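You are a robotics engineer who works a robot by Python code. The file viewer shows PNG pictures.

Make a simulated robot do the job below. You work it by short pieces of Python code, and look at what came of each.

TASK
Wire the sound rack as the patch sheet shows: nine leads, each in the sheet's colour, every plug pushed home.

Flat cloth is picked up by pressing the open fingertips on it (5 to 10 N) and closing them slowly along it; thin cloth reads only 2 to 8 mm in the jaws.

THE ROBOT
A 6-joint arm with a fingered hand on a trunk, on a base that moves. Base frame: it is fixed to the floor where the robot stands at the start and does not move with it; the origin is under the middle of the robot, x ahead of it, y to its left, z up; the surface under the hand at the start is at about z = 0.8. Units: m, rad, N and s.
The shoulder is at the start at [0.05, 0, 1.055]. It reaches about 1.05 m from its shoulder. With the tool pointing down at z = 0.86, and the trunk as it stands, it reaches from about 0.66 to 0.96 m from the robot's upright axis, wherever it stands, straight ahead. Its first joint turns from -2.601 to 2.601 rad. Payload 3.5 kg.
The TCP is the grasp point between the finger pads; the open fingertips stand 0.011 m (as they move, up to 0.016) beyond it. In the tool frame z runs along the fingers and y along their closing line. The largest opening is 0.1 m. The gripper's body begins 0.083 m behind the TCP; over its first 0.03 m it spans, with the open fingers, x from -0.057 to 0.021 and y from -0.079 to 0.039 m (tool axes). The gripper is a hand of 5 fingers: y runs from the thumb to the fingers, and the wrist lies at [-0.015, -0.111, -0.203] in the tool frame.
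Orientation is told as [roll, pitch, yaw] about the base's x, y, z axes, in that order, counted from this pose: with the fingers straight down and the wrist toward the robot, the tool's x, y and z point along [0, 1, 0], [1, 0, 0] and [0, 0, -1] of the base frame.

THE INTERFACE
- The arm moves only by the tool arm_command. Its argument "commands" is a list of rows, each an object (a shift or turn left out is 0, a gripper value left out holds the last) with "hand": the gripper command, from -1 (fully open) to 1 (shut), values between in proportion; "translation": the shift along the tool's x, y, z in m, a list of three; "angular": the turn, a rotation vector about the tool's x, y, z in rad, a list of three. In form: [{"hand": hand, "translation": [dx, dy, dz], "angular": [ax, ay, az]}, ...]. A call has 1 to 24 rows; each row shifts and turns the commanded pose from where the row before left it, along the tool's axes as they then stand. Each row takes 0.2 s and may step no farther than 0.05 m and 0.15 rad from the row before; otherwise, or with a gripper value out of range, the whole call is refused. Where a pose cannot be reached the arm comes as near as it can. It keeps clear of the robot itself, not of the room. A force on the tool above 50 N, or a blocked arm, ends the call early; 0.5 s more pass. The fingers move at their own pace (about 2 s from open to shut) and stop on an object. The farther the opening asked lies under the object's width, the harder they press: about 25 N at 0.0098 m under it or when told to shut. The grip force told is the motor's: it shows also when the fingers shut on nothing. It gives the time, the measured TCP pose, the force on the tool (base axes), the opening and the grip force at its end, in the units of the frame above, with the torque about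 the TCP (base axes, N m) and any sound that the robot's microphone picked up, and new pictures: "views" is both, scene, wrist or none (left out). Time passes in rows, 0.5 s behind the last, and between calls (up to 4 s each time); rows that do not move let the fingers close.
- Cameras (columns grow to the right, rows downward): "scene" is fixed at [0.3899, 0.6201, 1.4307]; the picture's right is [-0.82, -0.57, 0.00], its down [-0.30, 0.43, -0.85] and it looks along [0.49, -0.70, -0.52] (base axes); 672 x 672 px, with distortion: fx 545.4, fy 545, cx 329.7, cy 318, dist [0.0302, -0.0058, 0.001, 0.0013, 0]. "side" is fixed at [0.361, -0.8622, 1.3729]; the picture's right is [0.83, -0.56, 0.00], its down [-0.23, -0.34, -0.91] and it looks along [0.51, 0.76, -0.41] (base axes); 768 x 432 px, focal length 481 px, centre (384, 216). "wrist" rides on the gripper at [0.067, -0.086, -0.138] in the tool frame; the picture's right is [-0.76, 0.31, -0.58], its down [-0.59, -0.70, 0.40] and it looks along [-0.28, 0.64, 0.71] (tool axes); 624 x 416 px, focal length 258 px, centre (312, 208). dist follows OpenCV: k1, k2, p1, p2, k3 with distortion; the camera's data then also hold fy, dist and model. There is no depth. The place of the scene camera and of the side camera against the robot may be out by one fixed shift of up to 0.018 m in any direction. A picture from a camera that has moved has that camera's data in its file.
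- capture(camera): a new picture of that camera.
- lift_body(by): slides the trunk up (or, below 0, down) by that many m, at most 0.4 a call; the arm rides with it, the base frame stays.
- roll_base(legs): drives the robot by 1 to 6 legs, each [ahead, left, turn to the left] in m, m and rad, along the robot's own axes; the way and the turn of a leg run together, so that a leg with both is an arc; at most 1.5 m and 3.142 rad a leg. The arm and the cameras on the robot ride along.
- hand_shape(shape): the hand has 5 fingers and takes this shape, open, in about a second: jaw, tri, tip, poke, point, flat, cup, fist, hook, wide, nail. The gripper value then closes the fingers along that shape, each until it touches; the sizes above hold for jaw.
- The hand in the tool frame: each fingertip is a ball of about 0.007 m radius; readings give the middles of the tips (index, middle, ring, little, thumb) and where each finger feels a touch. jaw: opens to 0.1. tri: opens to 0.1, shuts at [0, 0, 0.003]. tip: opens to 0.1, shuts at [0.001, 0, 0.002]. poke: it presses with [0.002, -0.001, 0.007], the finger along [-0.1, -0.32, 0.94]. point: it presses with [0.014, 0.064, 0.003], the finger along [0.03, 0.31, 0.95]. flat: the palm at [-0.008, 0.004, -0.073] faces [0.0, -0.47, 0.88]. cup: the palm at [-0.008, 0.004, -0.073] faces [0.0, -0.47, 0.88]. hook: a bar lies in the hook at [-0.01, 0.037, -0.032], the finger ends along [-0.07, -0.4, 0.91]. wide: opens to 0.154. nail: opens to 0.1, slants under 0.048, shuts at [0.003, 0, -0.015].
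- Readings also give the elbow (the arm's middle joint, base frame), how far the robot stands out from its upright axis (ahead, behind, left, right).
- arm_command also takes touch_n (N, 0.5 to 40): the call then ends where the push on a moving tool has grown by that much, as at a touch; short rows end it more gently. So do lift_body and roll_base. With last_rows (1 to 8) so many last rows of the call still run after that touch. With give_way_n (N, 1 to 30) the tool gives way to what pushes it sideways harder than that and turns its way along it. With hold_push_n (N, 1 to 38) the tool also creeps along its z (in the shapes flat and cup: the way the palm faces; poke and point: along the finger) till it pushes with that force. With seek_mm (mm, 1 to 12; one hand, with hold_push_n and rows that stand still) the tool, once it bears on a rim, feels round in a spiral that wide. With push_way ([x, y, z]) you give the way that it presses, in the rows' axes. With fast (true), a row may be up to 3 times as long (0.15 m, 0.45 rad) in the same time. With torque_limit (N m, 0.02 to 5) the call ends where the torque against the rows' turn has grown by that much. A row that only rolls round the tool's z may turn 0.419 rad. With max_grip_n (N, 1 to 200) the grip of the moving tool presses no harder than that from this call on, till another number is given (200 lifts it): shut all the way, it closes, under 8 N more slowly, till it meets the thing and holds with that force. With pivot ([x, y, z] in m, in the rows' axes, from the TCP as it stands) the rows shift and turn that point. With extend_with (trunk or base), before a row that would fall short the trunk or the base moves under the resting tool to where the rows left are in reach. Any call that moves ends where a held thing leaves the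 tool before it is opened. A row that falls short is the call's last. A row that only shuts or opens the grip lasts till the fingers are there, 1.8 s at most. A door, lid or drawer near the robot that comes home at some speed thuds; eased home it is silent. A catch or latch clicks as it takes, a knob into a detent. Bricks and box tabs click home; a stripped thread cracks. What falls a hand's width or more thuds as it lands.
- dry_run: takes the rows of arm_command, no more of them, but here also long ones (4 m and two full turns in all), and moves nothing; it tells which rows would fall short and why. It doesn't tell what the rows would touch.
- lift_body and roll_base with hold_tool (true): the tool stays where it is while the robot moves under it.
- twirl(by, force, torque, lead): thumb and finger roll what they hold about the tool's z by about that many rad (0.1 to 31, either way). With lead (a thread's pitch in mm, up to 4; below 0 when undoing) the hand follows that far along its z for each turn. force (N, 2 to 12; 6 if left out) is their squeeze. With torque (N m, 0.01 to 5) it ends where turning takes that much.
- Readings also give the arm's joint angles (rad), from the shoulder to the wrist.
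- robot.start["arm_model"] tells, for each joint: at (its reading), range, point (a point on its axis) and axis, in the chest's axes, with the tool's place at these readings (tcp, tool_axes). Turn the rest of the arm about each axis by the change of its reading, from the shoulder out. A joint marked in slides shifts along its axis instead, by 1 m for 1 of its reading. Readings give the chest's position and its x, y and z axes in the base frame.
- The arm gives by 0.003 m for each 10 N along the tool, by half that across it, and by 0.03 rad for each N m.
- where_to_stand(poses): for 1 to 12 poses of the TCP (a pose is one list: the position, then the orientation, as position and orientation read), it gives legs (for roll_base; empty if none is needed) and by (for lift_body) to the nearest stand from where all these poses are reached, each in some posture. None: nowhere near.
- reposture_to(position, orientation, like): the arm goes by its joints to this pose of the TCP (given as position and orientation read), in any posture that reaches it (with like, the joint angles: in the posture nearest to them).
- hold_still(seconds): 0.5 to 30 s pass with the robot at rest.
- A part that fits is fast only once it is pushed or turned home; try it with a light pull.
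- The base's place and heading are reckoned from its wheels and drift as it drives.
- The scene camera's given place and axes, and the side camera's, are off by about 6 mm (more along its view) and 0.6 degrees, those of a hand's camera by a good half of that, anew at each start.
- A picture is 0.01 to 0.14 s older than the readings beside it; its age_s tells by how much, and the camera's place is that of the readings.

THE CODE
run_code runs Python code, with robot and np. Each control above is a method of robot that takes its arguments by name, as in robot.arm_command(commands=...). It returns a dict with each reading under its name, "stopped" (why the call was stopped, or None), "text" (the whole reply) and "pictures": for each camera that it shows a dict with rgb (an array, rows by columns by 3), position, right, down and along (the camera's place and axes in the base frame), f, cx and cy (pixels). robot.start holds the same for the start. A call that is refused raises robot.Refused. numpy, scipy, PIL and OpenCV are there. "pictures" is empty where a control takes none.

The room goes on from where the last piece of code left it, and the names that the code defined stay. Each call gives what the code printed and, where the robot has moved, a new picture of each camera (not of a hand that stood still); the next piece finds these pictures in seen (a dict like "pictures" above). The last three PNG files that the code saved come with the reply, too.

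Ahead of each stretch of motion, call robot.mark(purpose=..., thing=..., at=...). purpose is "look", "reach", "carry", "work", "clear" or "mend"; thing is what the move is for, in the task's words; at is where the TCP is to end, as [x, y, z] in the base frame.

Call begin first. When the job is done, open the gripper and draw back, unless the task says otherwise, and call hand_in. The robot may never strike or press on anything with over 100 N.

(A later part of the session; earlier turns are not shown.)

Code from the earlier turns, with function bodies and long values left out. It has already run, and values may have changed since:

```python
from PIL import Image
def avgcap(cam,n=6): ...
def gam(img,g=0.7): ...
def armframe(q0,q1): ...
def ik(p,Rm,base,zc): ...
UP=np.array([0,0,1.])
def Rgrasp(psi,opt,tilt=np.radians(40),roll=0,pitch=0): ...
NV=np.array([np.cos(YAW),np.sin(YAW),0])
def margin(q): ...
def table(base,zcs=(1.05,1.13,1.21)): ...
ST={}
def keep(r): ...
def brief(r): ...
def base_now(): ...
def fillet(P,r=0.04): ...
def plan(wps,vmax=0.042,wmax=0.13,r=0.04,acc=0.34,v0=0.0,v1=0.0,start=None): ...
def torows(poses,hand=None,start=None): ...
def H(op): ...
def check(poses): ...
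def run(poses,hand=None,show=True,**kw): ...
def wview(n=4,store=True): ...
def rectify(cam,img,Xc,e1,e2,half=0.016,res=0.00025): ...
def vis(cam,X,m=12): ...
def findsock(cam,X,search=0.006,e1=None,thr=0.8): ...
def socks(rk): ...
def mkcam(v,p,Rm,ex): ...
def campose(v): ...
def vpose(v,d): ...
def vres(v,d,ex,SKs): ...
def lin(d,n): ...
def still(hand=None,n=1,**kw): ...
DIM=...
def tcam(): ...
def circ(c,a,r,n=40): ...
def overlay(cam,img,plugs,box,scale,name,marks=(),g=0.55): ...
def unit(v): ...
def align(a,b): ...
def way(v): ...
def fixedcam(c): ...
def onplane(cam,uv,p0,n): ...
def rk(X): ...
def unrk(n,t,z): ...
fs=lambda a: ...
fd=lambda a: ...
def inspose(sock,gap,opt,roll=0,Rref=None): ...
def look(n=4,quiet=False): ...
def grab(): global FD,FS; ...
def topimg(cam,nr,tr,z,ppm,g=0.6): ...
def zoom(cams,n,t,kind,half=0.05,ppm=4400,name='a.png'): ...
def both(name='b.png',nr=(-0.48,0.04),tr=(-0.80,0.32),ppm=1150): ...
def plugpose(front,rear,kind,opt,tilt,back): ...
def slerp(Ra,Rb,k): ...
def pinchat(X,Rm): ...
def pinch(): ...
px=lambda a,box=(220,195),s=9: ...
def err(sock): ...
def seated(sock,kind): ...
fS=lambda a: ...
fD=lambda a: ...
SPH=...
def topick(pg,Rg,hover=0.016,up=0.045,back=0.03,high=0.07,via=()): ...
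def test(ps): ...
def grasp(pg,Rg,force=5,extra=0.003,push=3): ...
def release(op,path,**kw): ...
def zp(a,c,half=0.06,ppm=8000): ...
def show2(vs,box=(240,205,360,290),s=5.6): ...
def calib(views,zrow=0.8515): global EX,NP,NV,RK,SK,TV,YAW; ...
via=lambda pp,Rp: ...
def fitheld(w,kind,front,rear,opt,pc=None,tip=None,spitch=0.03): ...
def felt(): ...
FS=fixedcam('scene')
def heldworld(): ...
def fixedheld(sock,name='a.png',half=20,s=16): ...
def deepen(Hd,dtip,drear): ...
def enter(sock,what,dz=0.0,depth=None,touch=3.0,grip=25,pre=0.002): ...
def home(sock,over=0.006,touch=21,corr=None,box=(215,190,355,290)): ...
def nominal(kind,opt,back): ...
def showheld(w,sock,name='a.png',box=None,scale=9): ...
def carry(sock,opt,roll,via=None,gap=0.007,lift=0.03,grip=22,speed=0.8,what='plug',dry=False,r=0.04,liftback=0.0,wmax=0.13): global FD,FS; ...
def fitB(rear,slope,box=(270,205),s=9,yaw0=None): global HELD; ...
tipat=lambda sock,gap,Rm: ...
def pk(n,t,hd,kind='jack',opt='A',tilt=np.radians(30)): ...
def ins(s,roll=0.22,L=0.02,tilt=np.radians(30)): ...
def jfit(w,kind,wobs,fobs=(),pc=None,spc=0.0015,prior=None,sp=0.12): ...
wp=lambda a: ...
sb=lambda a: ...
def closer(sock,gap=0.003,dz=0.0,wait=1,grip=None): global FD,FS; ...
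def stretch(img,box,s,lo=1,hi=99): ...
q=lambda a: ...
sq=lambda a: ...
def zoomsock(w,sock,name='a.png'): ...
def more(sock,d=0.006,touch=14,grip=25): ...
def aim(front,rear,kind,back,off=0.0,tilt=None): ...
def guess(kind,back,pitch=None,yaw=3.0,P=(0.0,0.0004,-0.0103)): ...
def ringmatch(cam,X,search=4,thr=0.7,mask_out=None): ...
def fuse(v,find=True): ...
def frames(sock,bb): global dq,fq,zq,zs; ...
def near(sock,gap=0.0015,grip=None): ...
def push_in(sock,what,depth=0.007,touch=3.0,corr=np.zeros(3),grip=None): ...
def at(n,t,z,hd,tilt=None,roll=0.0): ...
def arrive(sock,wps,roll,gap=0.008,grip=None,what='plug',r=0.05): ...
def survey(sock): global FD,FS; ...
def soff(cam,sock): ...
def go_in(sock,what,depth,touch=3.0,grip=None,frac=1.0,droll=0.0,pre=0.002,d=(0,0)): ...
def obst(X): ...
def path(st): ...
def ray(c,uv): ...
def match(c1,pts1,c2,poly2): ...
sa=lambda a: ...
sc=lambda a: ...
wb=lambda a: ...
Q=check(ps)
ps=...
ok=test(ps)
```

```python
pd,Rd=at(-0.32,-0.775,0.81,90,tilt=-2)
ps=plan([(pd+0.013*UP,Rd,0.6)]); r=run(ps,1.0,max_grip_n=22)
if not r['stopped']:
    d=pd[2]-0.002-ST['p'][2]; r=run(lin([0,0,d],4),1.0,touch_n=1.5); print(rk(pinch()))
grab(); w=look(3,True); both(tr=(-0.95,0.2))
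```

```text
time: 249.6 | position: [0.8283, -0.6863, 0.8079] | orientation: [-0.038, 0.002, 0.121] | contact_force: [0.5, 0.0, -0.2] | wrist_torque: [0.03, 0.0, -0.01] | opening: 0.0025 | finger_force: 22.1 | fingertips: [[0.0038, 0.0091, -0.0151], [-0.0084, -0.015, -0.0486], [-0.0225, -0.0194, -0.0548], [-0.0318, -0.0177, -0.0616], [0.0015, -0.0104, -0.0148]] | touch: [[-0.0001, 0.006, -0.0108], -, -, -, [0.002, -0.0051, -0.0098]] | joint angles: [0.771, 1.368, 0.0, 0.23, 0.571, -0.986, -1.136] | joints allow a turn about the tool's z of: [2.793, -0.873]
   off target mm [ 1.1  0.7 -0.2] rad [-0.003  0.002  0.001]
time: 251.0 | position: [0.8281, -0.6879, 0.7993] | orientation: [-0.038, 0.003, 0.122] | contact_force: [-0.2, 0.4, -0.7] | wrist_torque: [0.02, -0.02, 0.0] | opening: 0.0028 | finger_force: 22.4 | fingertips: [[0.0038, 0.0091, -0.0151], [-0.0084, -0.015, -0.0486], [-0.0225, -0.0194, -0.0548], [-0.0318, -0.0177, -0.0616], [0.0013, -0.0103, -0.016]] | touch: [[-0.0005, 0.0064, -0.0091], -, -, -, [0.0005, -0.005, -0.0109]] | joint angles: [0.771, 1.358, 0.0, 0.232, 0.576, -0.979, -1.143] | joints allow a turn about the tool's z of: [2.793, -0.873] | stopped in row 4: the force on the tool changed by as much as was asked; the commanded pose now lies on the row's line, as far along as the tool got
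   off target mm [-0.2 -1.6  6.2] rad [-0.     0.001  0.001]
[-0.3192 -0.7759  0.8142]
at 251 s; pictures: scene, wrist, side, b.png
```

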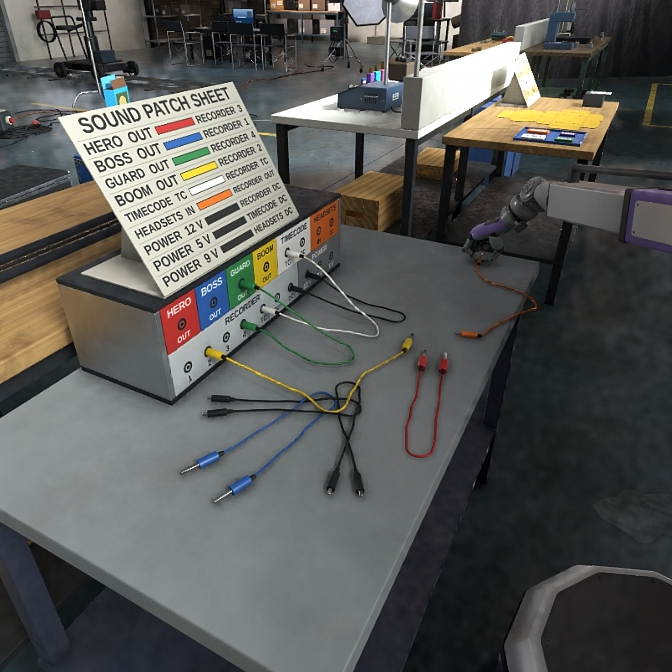

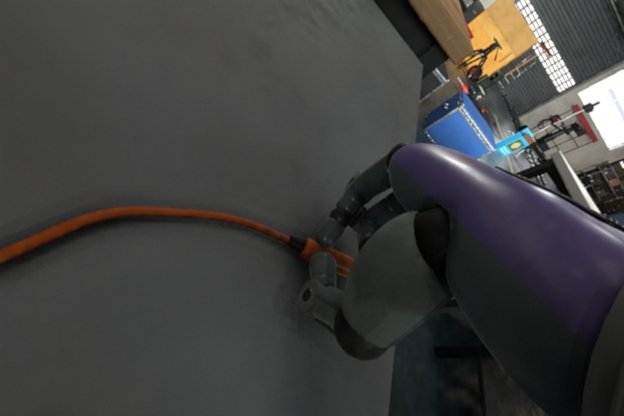

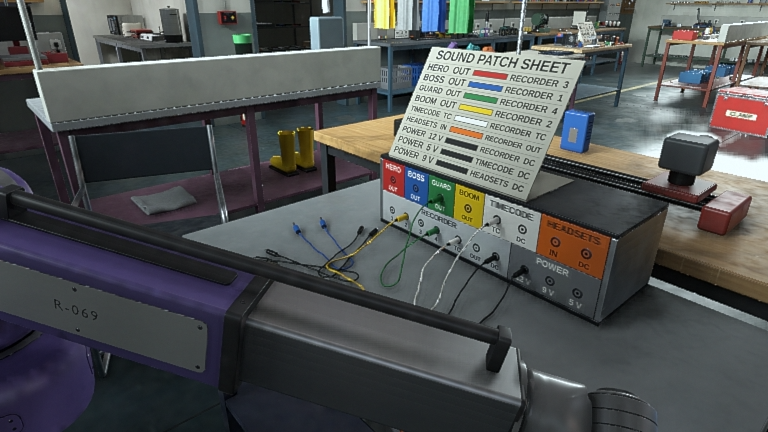

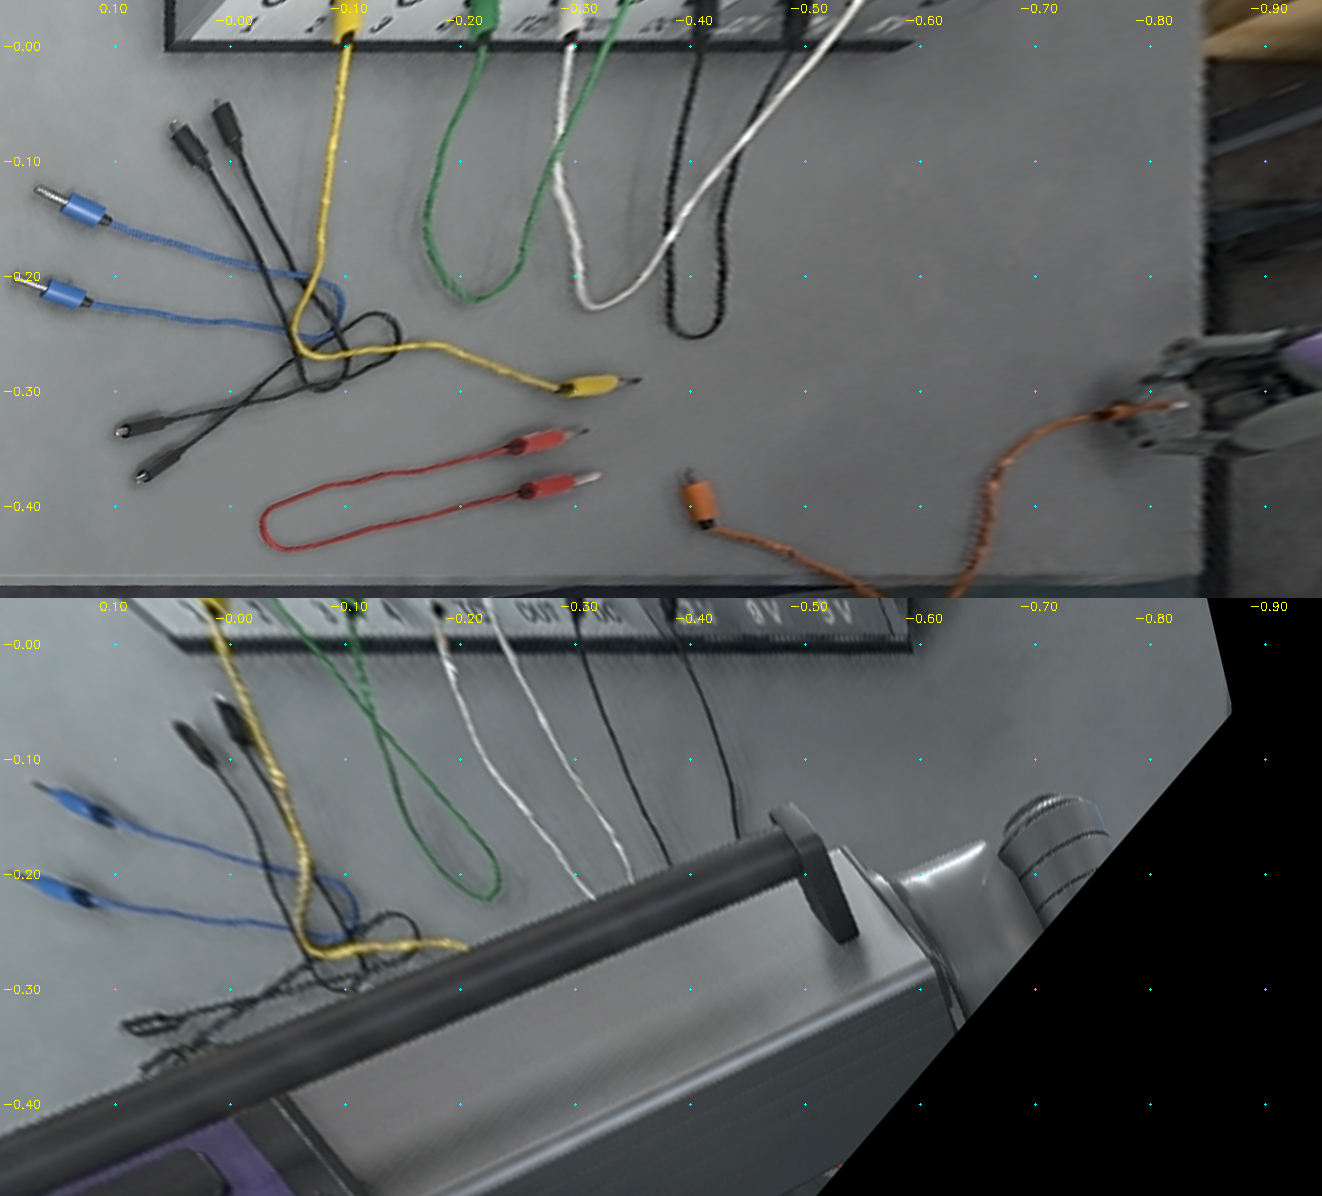

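```python
TILT=np.radians(26)
pg,Rg=aim((-0.381,-0.4025),(-0.4125,-0.4085),'mini',0.021,off=0)
base,zc=base_now(); db=np.array([-0.12,0.0,0]); print(ik(pg,Rg,np.array(base)+db,zc).round(2))
def path(st): return plan([(st[0]+0.05*UP,st[1],0.5),at(-0.28,-0.6,0.90,50,tilt=12),(pg-db+0.055*UP,Rg)],start=st,r=0.05)
ok=test(path((ST['p'],ST['R'])))
if ok:
    robot.mark(purpose="reach",thing="orange lead's first plug",at=[float(x) for x in pg])
    r=release(0.023,path)
    r=keep(robot.roll_base(legs=[[db[0],db[1],0]])); brief(r)
    w=look(6); print(rk(pinch()),base_now()); grab(); both(tr=(-0.95,0.2),nr=(-0.55,-0.03))
    c_=(-0.395,-0.405); zoom([w['cam']|{'rgb':w['rgb']}],*c_,'mini',0.06,8000)
```

```text
[ 0.06  1.2   0.    0.03 -0.74 -0.69  1.81]
16 rows; clear {'rack': (0.244, 'idxpip'), 'sheet': (0.283, 'cam'), 'table': (0.019, 'thumbip'), 'plugs': (0.225, 'idxdip')} slide 0.010..0.230 q5 -1.02..-0.66 |q4| 0.67 |q6| 1.71 dq 0.32
every row is in reach
16 rows; clear {'rack': (0.244, 'idxpip'), 'sheet': (0.283, 'cam'), 'table': (0.019, 'thumbip'), 'plugs': (0.225, 'idxdip')} slide 0.010..0.230 q5 -1.02..-0.66 |q4| 0.67 |q6| 1.71 dq 0.32
time: 256.2 | position: [0.8243, -0.3264, 0.851] | orientation: [0.45, 0.0, -1.264] | contact_force: [0.5, 0.3, 0.0] | wrist_torque: [0.04, 0.0, 0.01] | opening: 0.023 | finger_force: 0.0 | fingertips: [[0.0029, 0.0193, -0.0148], [-0.0094, -0.0122, -0.0322], [-0.0242, -0.0174, -0.0409], [-0.0328, -0.0148, -0.0488], [0.0019, -0.0199, -0.0148]] | joint angles: [0.059, 1.307, 0.0, 0.01, -0.668, -0.78, 1.71] | joints allow a turn about the tool's z of: [1.92, 0.0]
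   off target mm [-0.8  0.5  2.2]
time: 257.7 | position: [0.7036, -0.3254, 0.8513] | orientation: [0.449, 0.0, -1.264] | contact_force: [0.2, 0.7, -0.2] | wrist_torque: [-0.01, 0.0, 0.0] | opening: 0.023 | finger_force: 0.1 | fingertips: [[0.0029, 0.0193, -0.0148], [-0.0094, -0.0122, -0.0322], [-0.0242, -0.0174, -0.0409], [-0.0328, -0.0148, -0.0488], [0.0019, -0.0199, -0.0148]] | joint angles: [0.061, 1.309, 0.0, 0.01, -0.667, -0.778, 1.709]
look: socks ['P9'] d [-0.6 -1.6 -0.  -0.5 -1.3 -3.2] res [0.07]
[-0.4037 -0.4062  0.866 ] ([0.0513, -0.2186, np.float64(-0.004599967555078586)], 1.155)
at 258 s; pictures: scene, wrist, side, b.png, a.png
```

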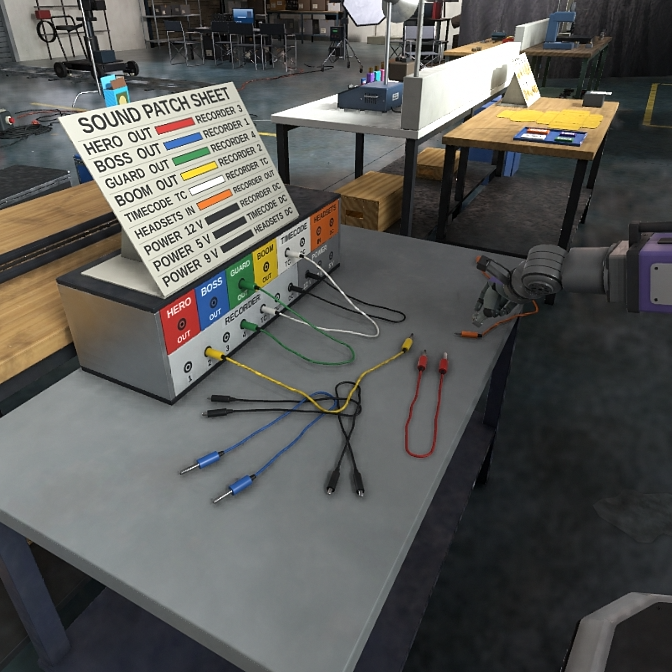

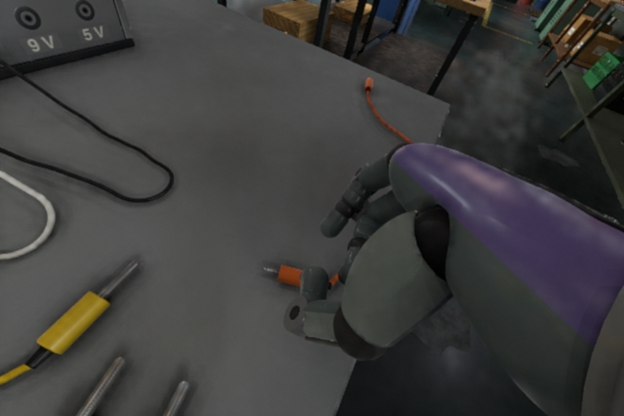

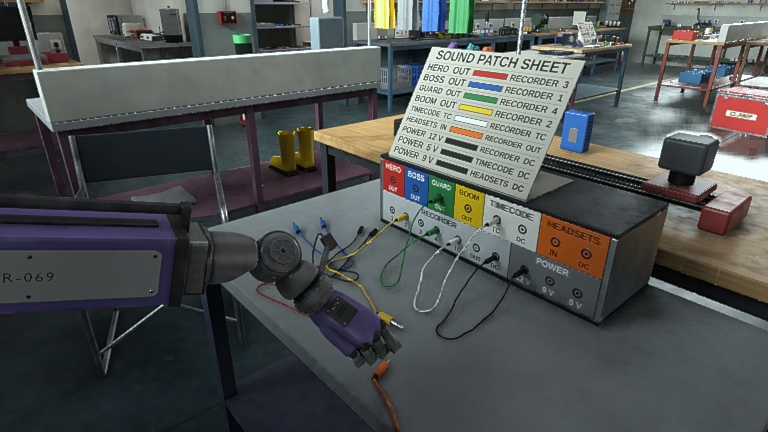

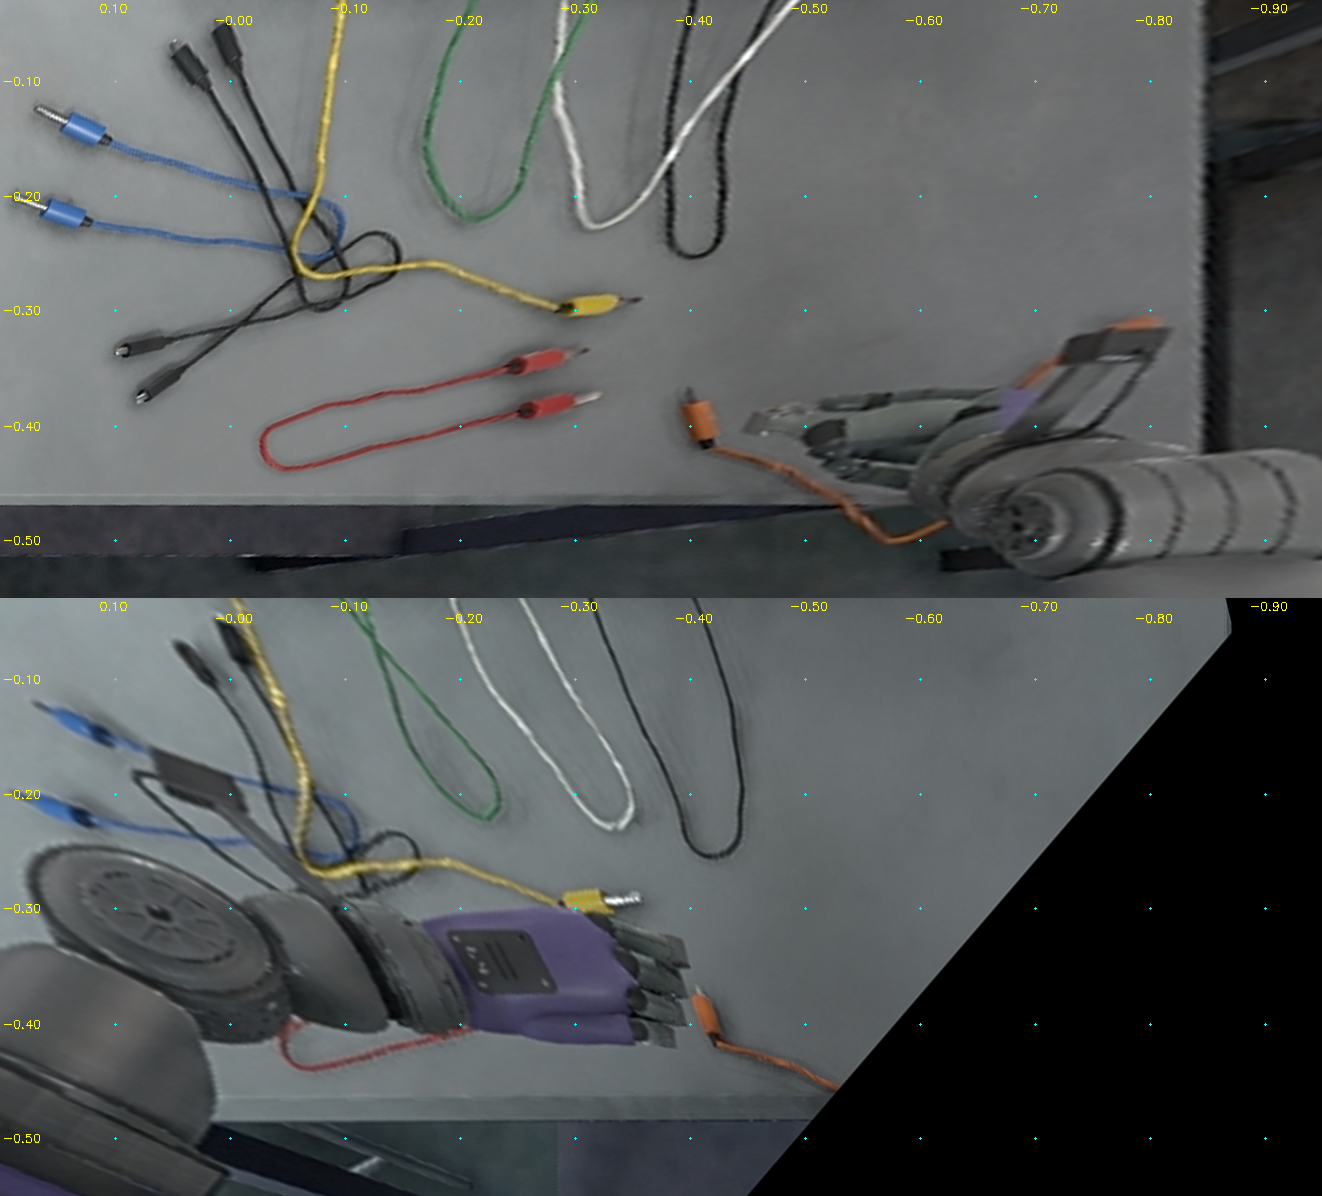

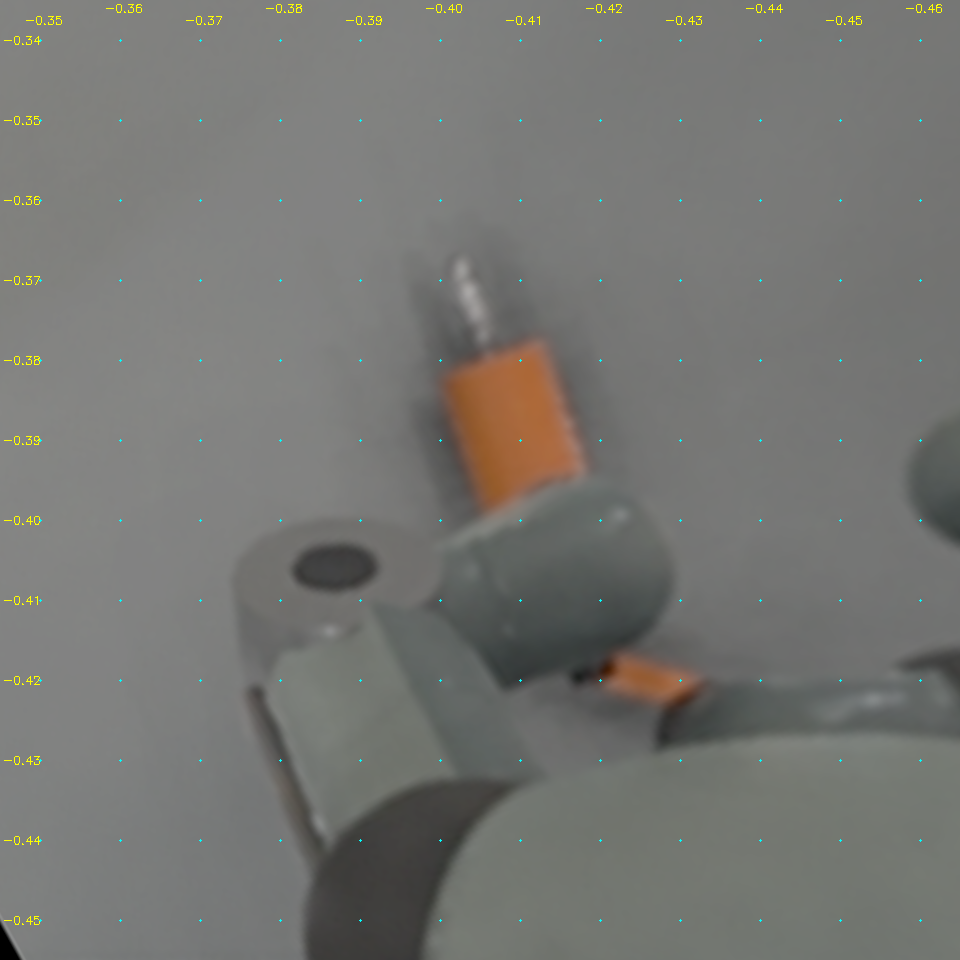

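```python
pg,Rg=aim((-0.380,-0.4068),(-0.4103,-0.4163),'mini',0.021,off=0); check([(pg,Rg)])
r=run(plan([(pg+0.016*UP,Rg,0.5)]),show=False); w=look(2,True)
w0,w1=grasp(pg,Rg,push=4)
HELD=nominal('mini','A',0.021); show2((w0,w1)); print(ST['touch'],ST['opening'])
```

```text
1 rows; clear {'rack': (0.387, 'idxpip'), 'sheet': (0.414, 'cam'), 'table': (0.001, 'thumbip'), 'plugs': (0.337, 'idxpip')} slide 0.026..0.026 q5 -0.59..-0.59 |q4| 0.65 |q6| 1.62 dq 0.00
down: [0.7069, -0.3335, 0.7955] [-0.1, 0.5, 1.6] [[-0.0025, 0.0183, -0.006], None, None, None, None] stopped in row 5: the force on
pinch [-0.401  -0.4133  0.8103]
time: 262.6 | position: [0.7059, -0.3323, 0.7953] | orientation: [0.456, -0.002, -1.144] | contact_force: [-1.4, 0.2, 4.5] | mean force: [-1.11, 0.5, 4.66] | wrist_torque: [-0.04, -0.02, 0.01] | opening: 0.0047 | finger_force: 4.7 | fingertips: [[0.0033, 0.0094, -0.0167], [-0.009, -0.0159, -0.0446], [-0.0234, -0.019, -0.0509], [-0.0311, -0.0178, -0.0601], [0.003, -0.0135, -0.0146]] | touch: [[0.0045, 0.0047, -0.014], -, -, -, [0.0051, -0.0061, -0.0128]] | joint angles: [0.108, 1.197, 0.0, 0.024, -0.651, -0.59, 1.625] | joints allow a turn about the tool's z of: [2.094, -0.349]
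pinch [-0.4019 -0.4116  0.8098]
[[0.0045, 0.0047, -0.014], None, None, None, [0.0051, -0.0061, -0.0128]] 0.0047
at 263 s; pictures: scene, wrist, side, a.png
```

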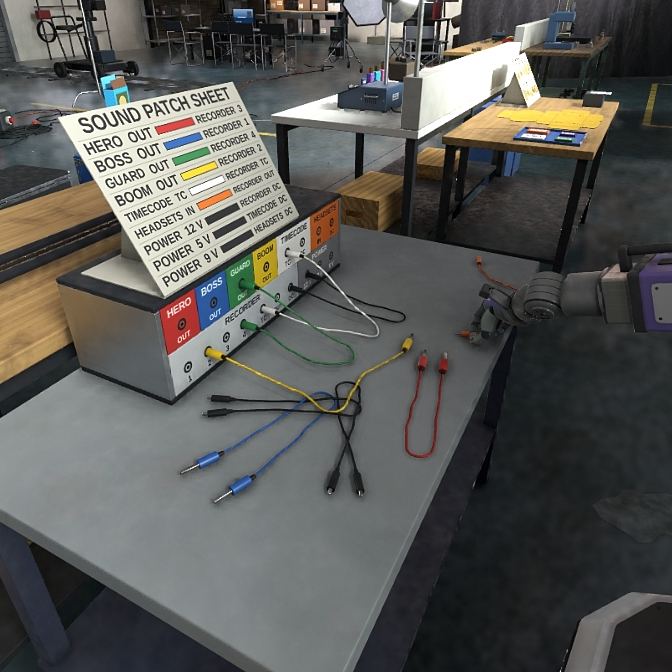

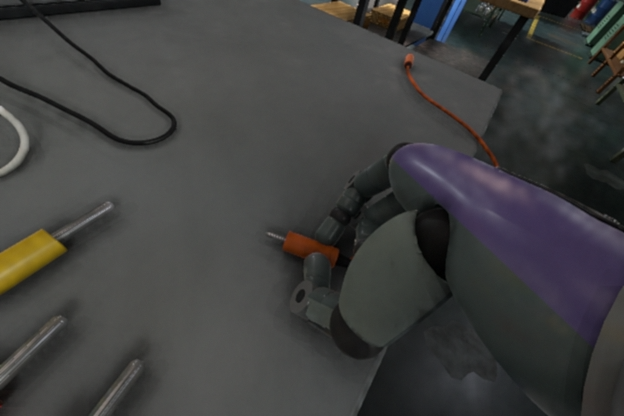

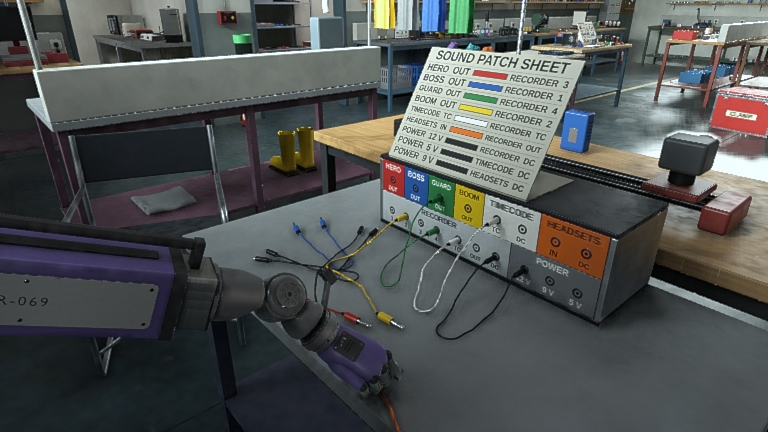

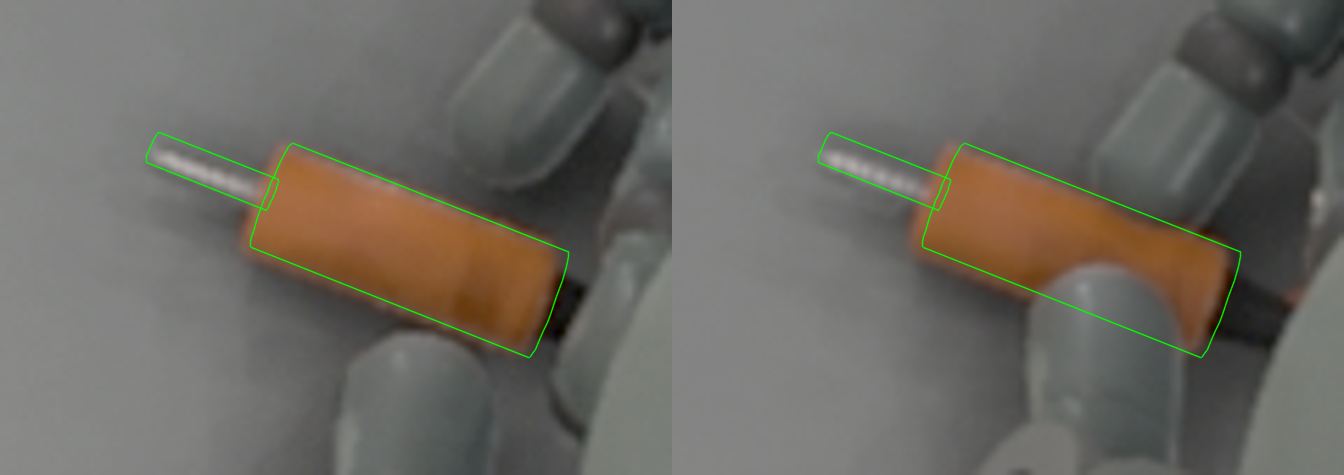

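```python
HELD=guess('mini',0.022,yaw=2,P=(0.0006,0.0003,-0.0108))
robot.mark(purpose="carry",thing="orange lead's first plug",at=[float(x) for x in inspose('R_OUT',0.008,'A',0.28)[0]])
ps=plan([(ST['p']+0.025*UP+0.005*NV,ST['R'],0.35),at(-0.365,-0.33,0.875,3)+(0.6,)],r=0.04); Q=check(ps); assert Q[:,3].min()>0.003
r=run(ps,1.0,max_grip_n=22)
if not r['stopped']:
    r=keep(robot.roll_base(legs=[[0.125,0,0]])); brief(r)
w=look(6); print(rk(pinch()),base_now()); showheld(w,'R_OUT'); grab(); both(tr=(-0.95,0.2))
```

```text
7 rows; clear {'rack': (0.349, 'cam'), 'sheet': (0.353, 'cam'), 'table': (0.012, 'thumbip'), 'plugs': (0.31, 'idxdip')} slide 0.020..0.049 q5 -1.01..-0.60 |q4| 0.76 |q6| 1.98 dq 0.12
time: 265.0 | position: [0.7353, -0.2488, 0.8569] | orientation: [0.448, 0.003, -1.396] | contact_force: [-0.5, 0.9, -0.5] | wrist_torque: [0.02, 0.0, -0.02] | opening: 0.0021 | finger_force: 22.0 | fingertips: [[0.005, 0.0073, -0.0159], [-0.0081, -0.0165, -0.0491], [-0.0229, -0.019, -0.0551], [-0.0317, -0.0168, -0.0621], [0.0036, -0.0116, -0.0135]] | touch: [[0.0029, 0.0052, -0.011], -, -, -, [0.004, -0.007, -0.0103]] | joint angles: [-0.126, 1.344, 0.0, 0.052, -0.754, -1.011, 1.977] | joints allow a turn about the tool's z of: [1.571, -0.698]
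   off target mm [ 2.8 -1.6 -3.4] rad [0.002 0.006 0.002]
time: 266.4 | position: [0.8569, -0.2481, 0.8593] | orientation: [0.45, 0.001, -1.399] | contact_force: [0.4, -0.2, -0.1] | wrist_torque: [-0.04, 0.01, -0.02] | opening: 0.0021 | finger_force: 22.6 | fingertips: [[0.005, 0.0073, -0.0159], [-0.0081, -0.0165, -0.0491], [-0.0229, -0.019, -0.0551], [-0.0317, -0.0168, -0.0621], [0.0036, -0.0116, -0.0135]] | touch: [[0.0027, 0.0049, -0.0111], -, -, -, [0.0037, -0.0075, -0.0092]] | joint angles: [-0.126, 1.344, 0.0, 0.051, -0.754, -1.012, 1.977]
look: socks ['P9', 'P5'] d [ 0.3 -1.1 -0.6 -0.1  1.  -0.8] res [0.17 0.12]
[-0.2413 -0.3469  0.8734] ([0.1761, -0.2194, np.float64(-0.0051999531314270596)], 1.1535)
tip-socket (n,t,z) mm [-205.4  -57.1   16.9] axis t,z deg [ 0.9 -0.3]
at 267 s; pictures: scene, wrist, side, a.png, b.png
```

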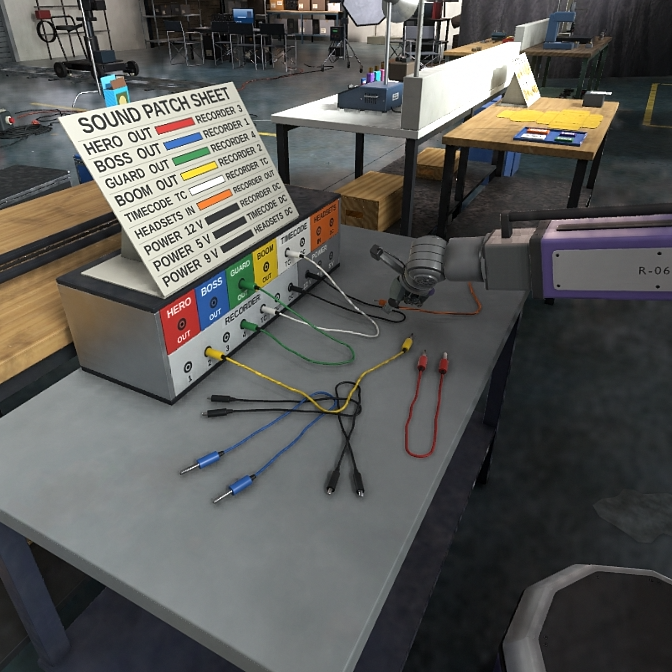

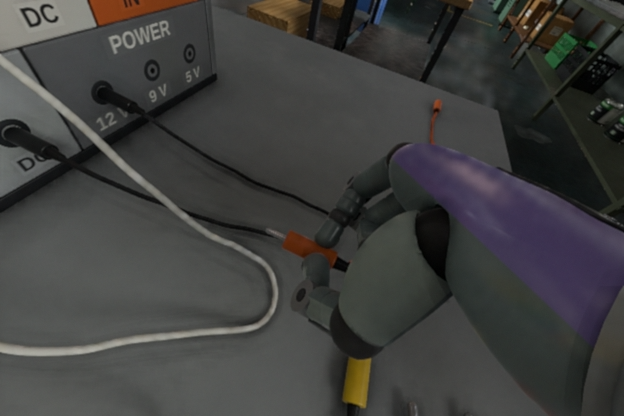

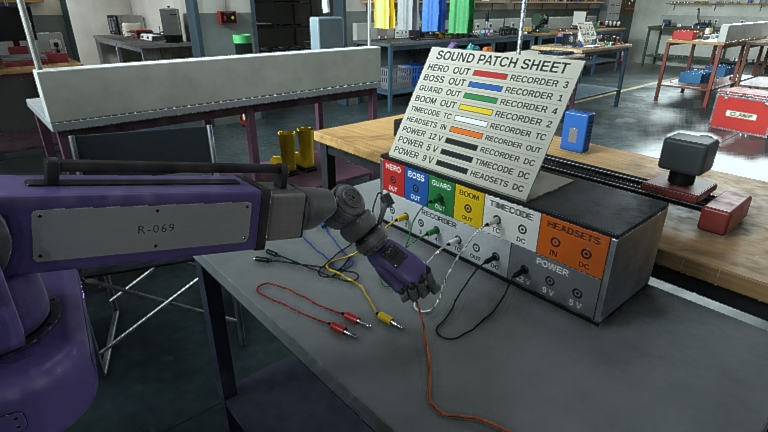

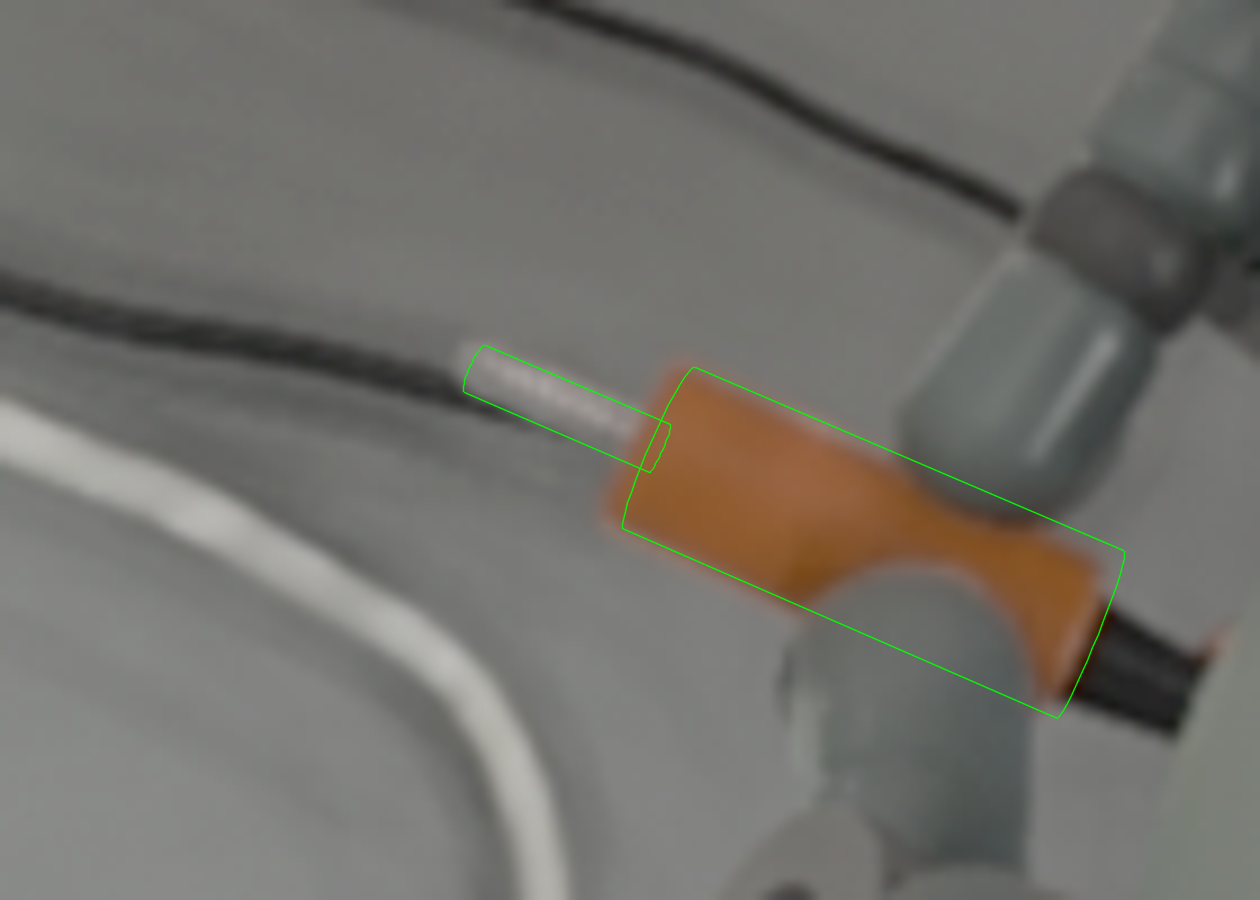

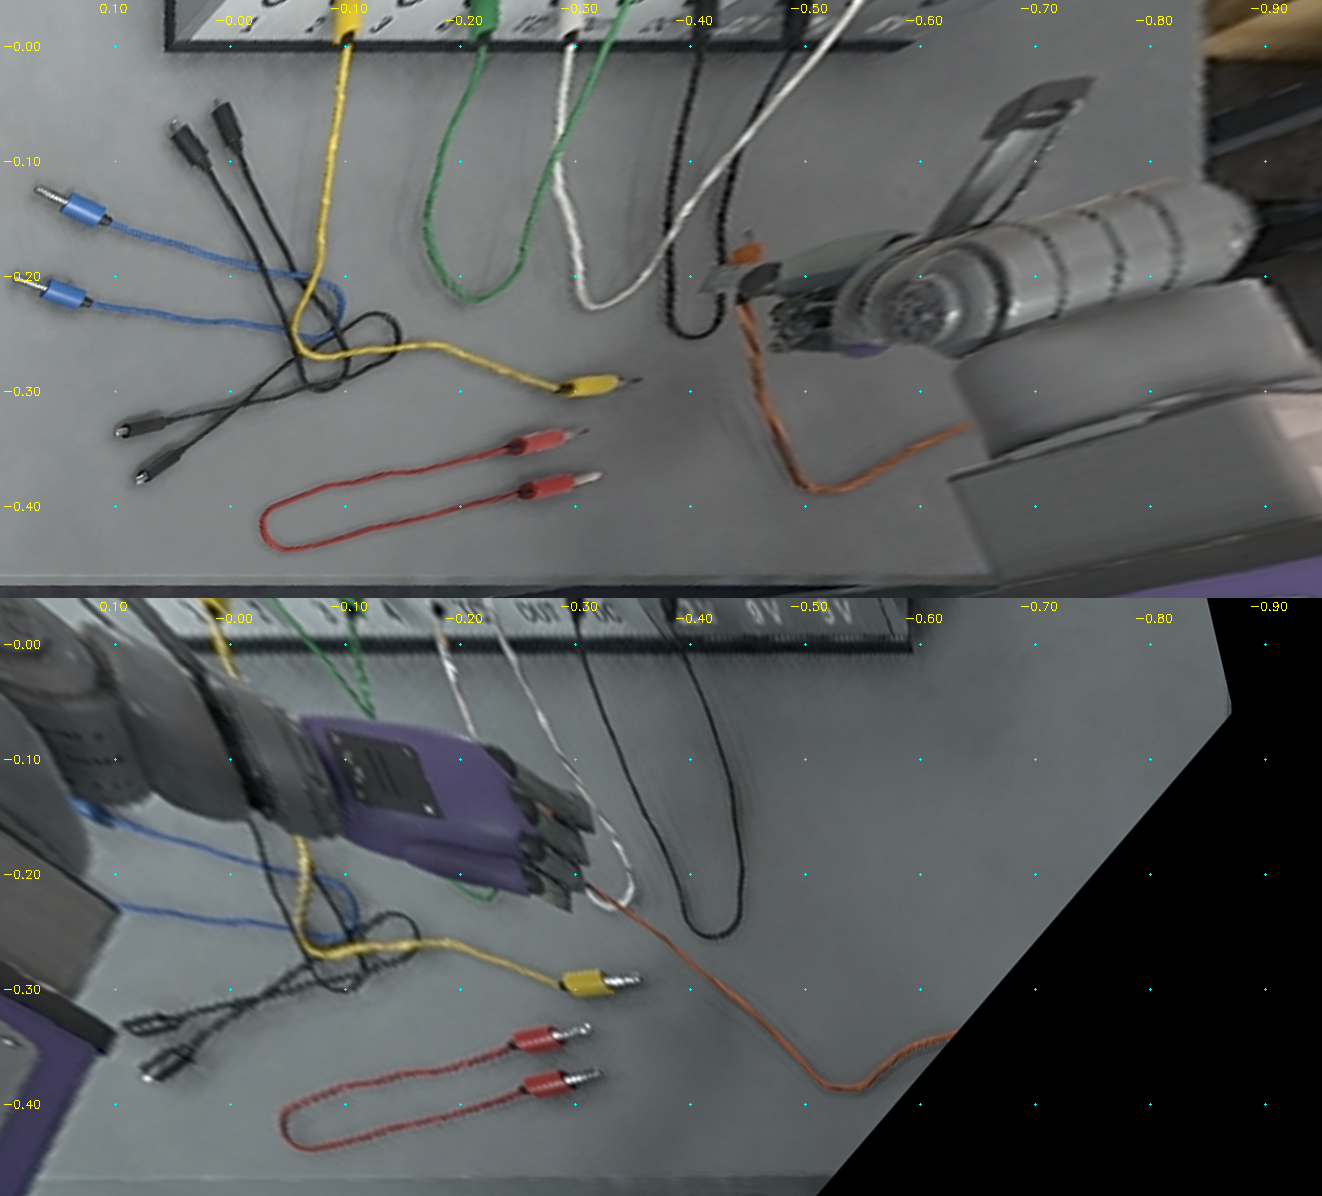

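```python
from PIL import Image
import cv2
for c,fn in (('scene','a.png'),('side','b.png'),('wrist','c.png')):
    a=avgcap(c,4); im=np.clip(a['rgb'],0,255).astype(np.uint8)
    im=cv2.resize(gam(im) if c=='wrist' else im,None,fx=2,fy=2,interpolation=cv2.INTER_CUBIC); Image.fromarray(im).save(fn)
print(rk(pinch()), DIM, np.degrees(TILT))
print(SPH)
```

```text
[-0.2413 -0.3469  0.8734] {'dc': {'pin': 0.01, 'rp': 0.00275, 'body': 0.0305, 'rb': 0.0055}, 'mini': {'pin': 0.014, 'rp': 0.00175, 'body': 0.0318, 'rb': 0.006}, 'jack': {'pin': 0.0295, 'rp': 0.003175, 'body': 0.032, 'rb': 0.0074}} 26.0
[((0.07, -0.093, -0.146), 0.018, 'cam'), (array([-0.015, -0.111, -0.203]), 0.06, 'wrist'), ((-0.015, -0.066, -0.143), 0.042, 'flange'), ((0.005, -0.04, -0.09), 0.02, 'thumbbase'), ((-0.04, -0.03, -0.105), 0.02, 'palm'), ((-0.025, -0.017, -0.042), 0.007, 'ringt'), ((-0.0335, -0.016, -0.048), 0.007, 'litt'), ((0.001, -0.043, -0.022), 0.01, 'thumbip'), ((0.003, 0.031, -0.024), 0.007, 'idxdip'), ((0.005, 0.045, -0.042), 0.009, 'idxpip'), ((-0.045, 0.017, -0.049), 0.009, 'litp'), ((-0.028, 0.025, -0.039), 0.009, 'ringp'), ((-0.011, 0.032, -0.035), 0.009, 'midp'), ((-0.003, -0.05, -0.055), 0.013, 'thumbk'), ((0.013, 0.029, -0.078), 0.011, 'idxk'), ((-0.048, 0.02, -0.082), 0.01, 'litk')]
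at 267 s; pictures: a.png, b.png, c.png
```

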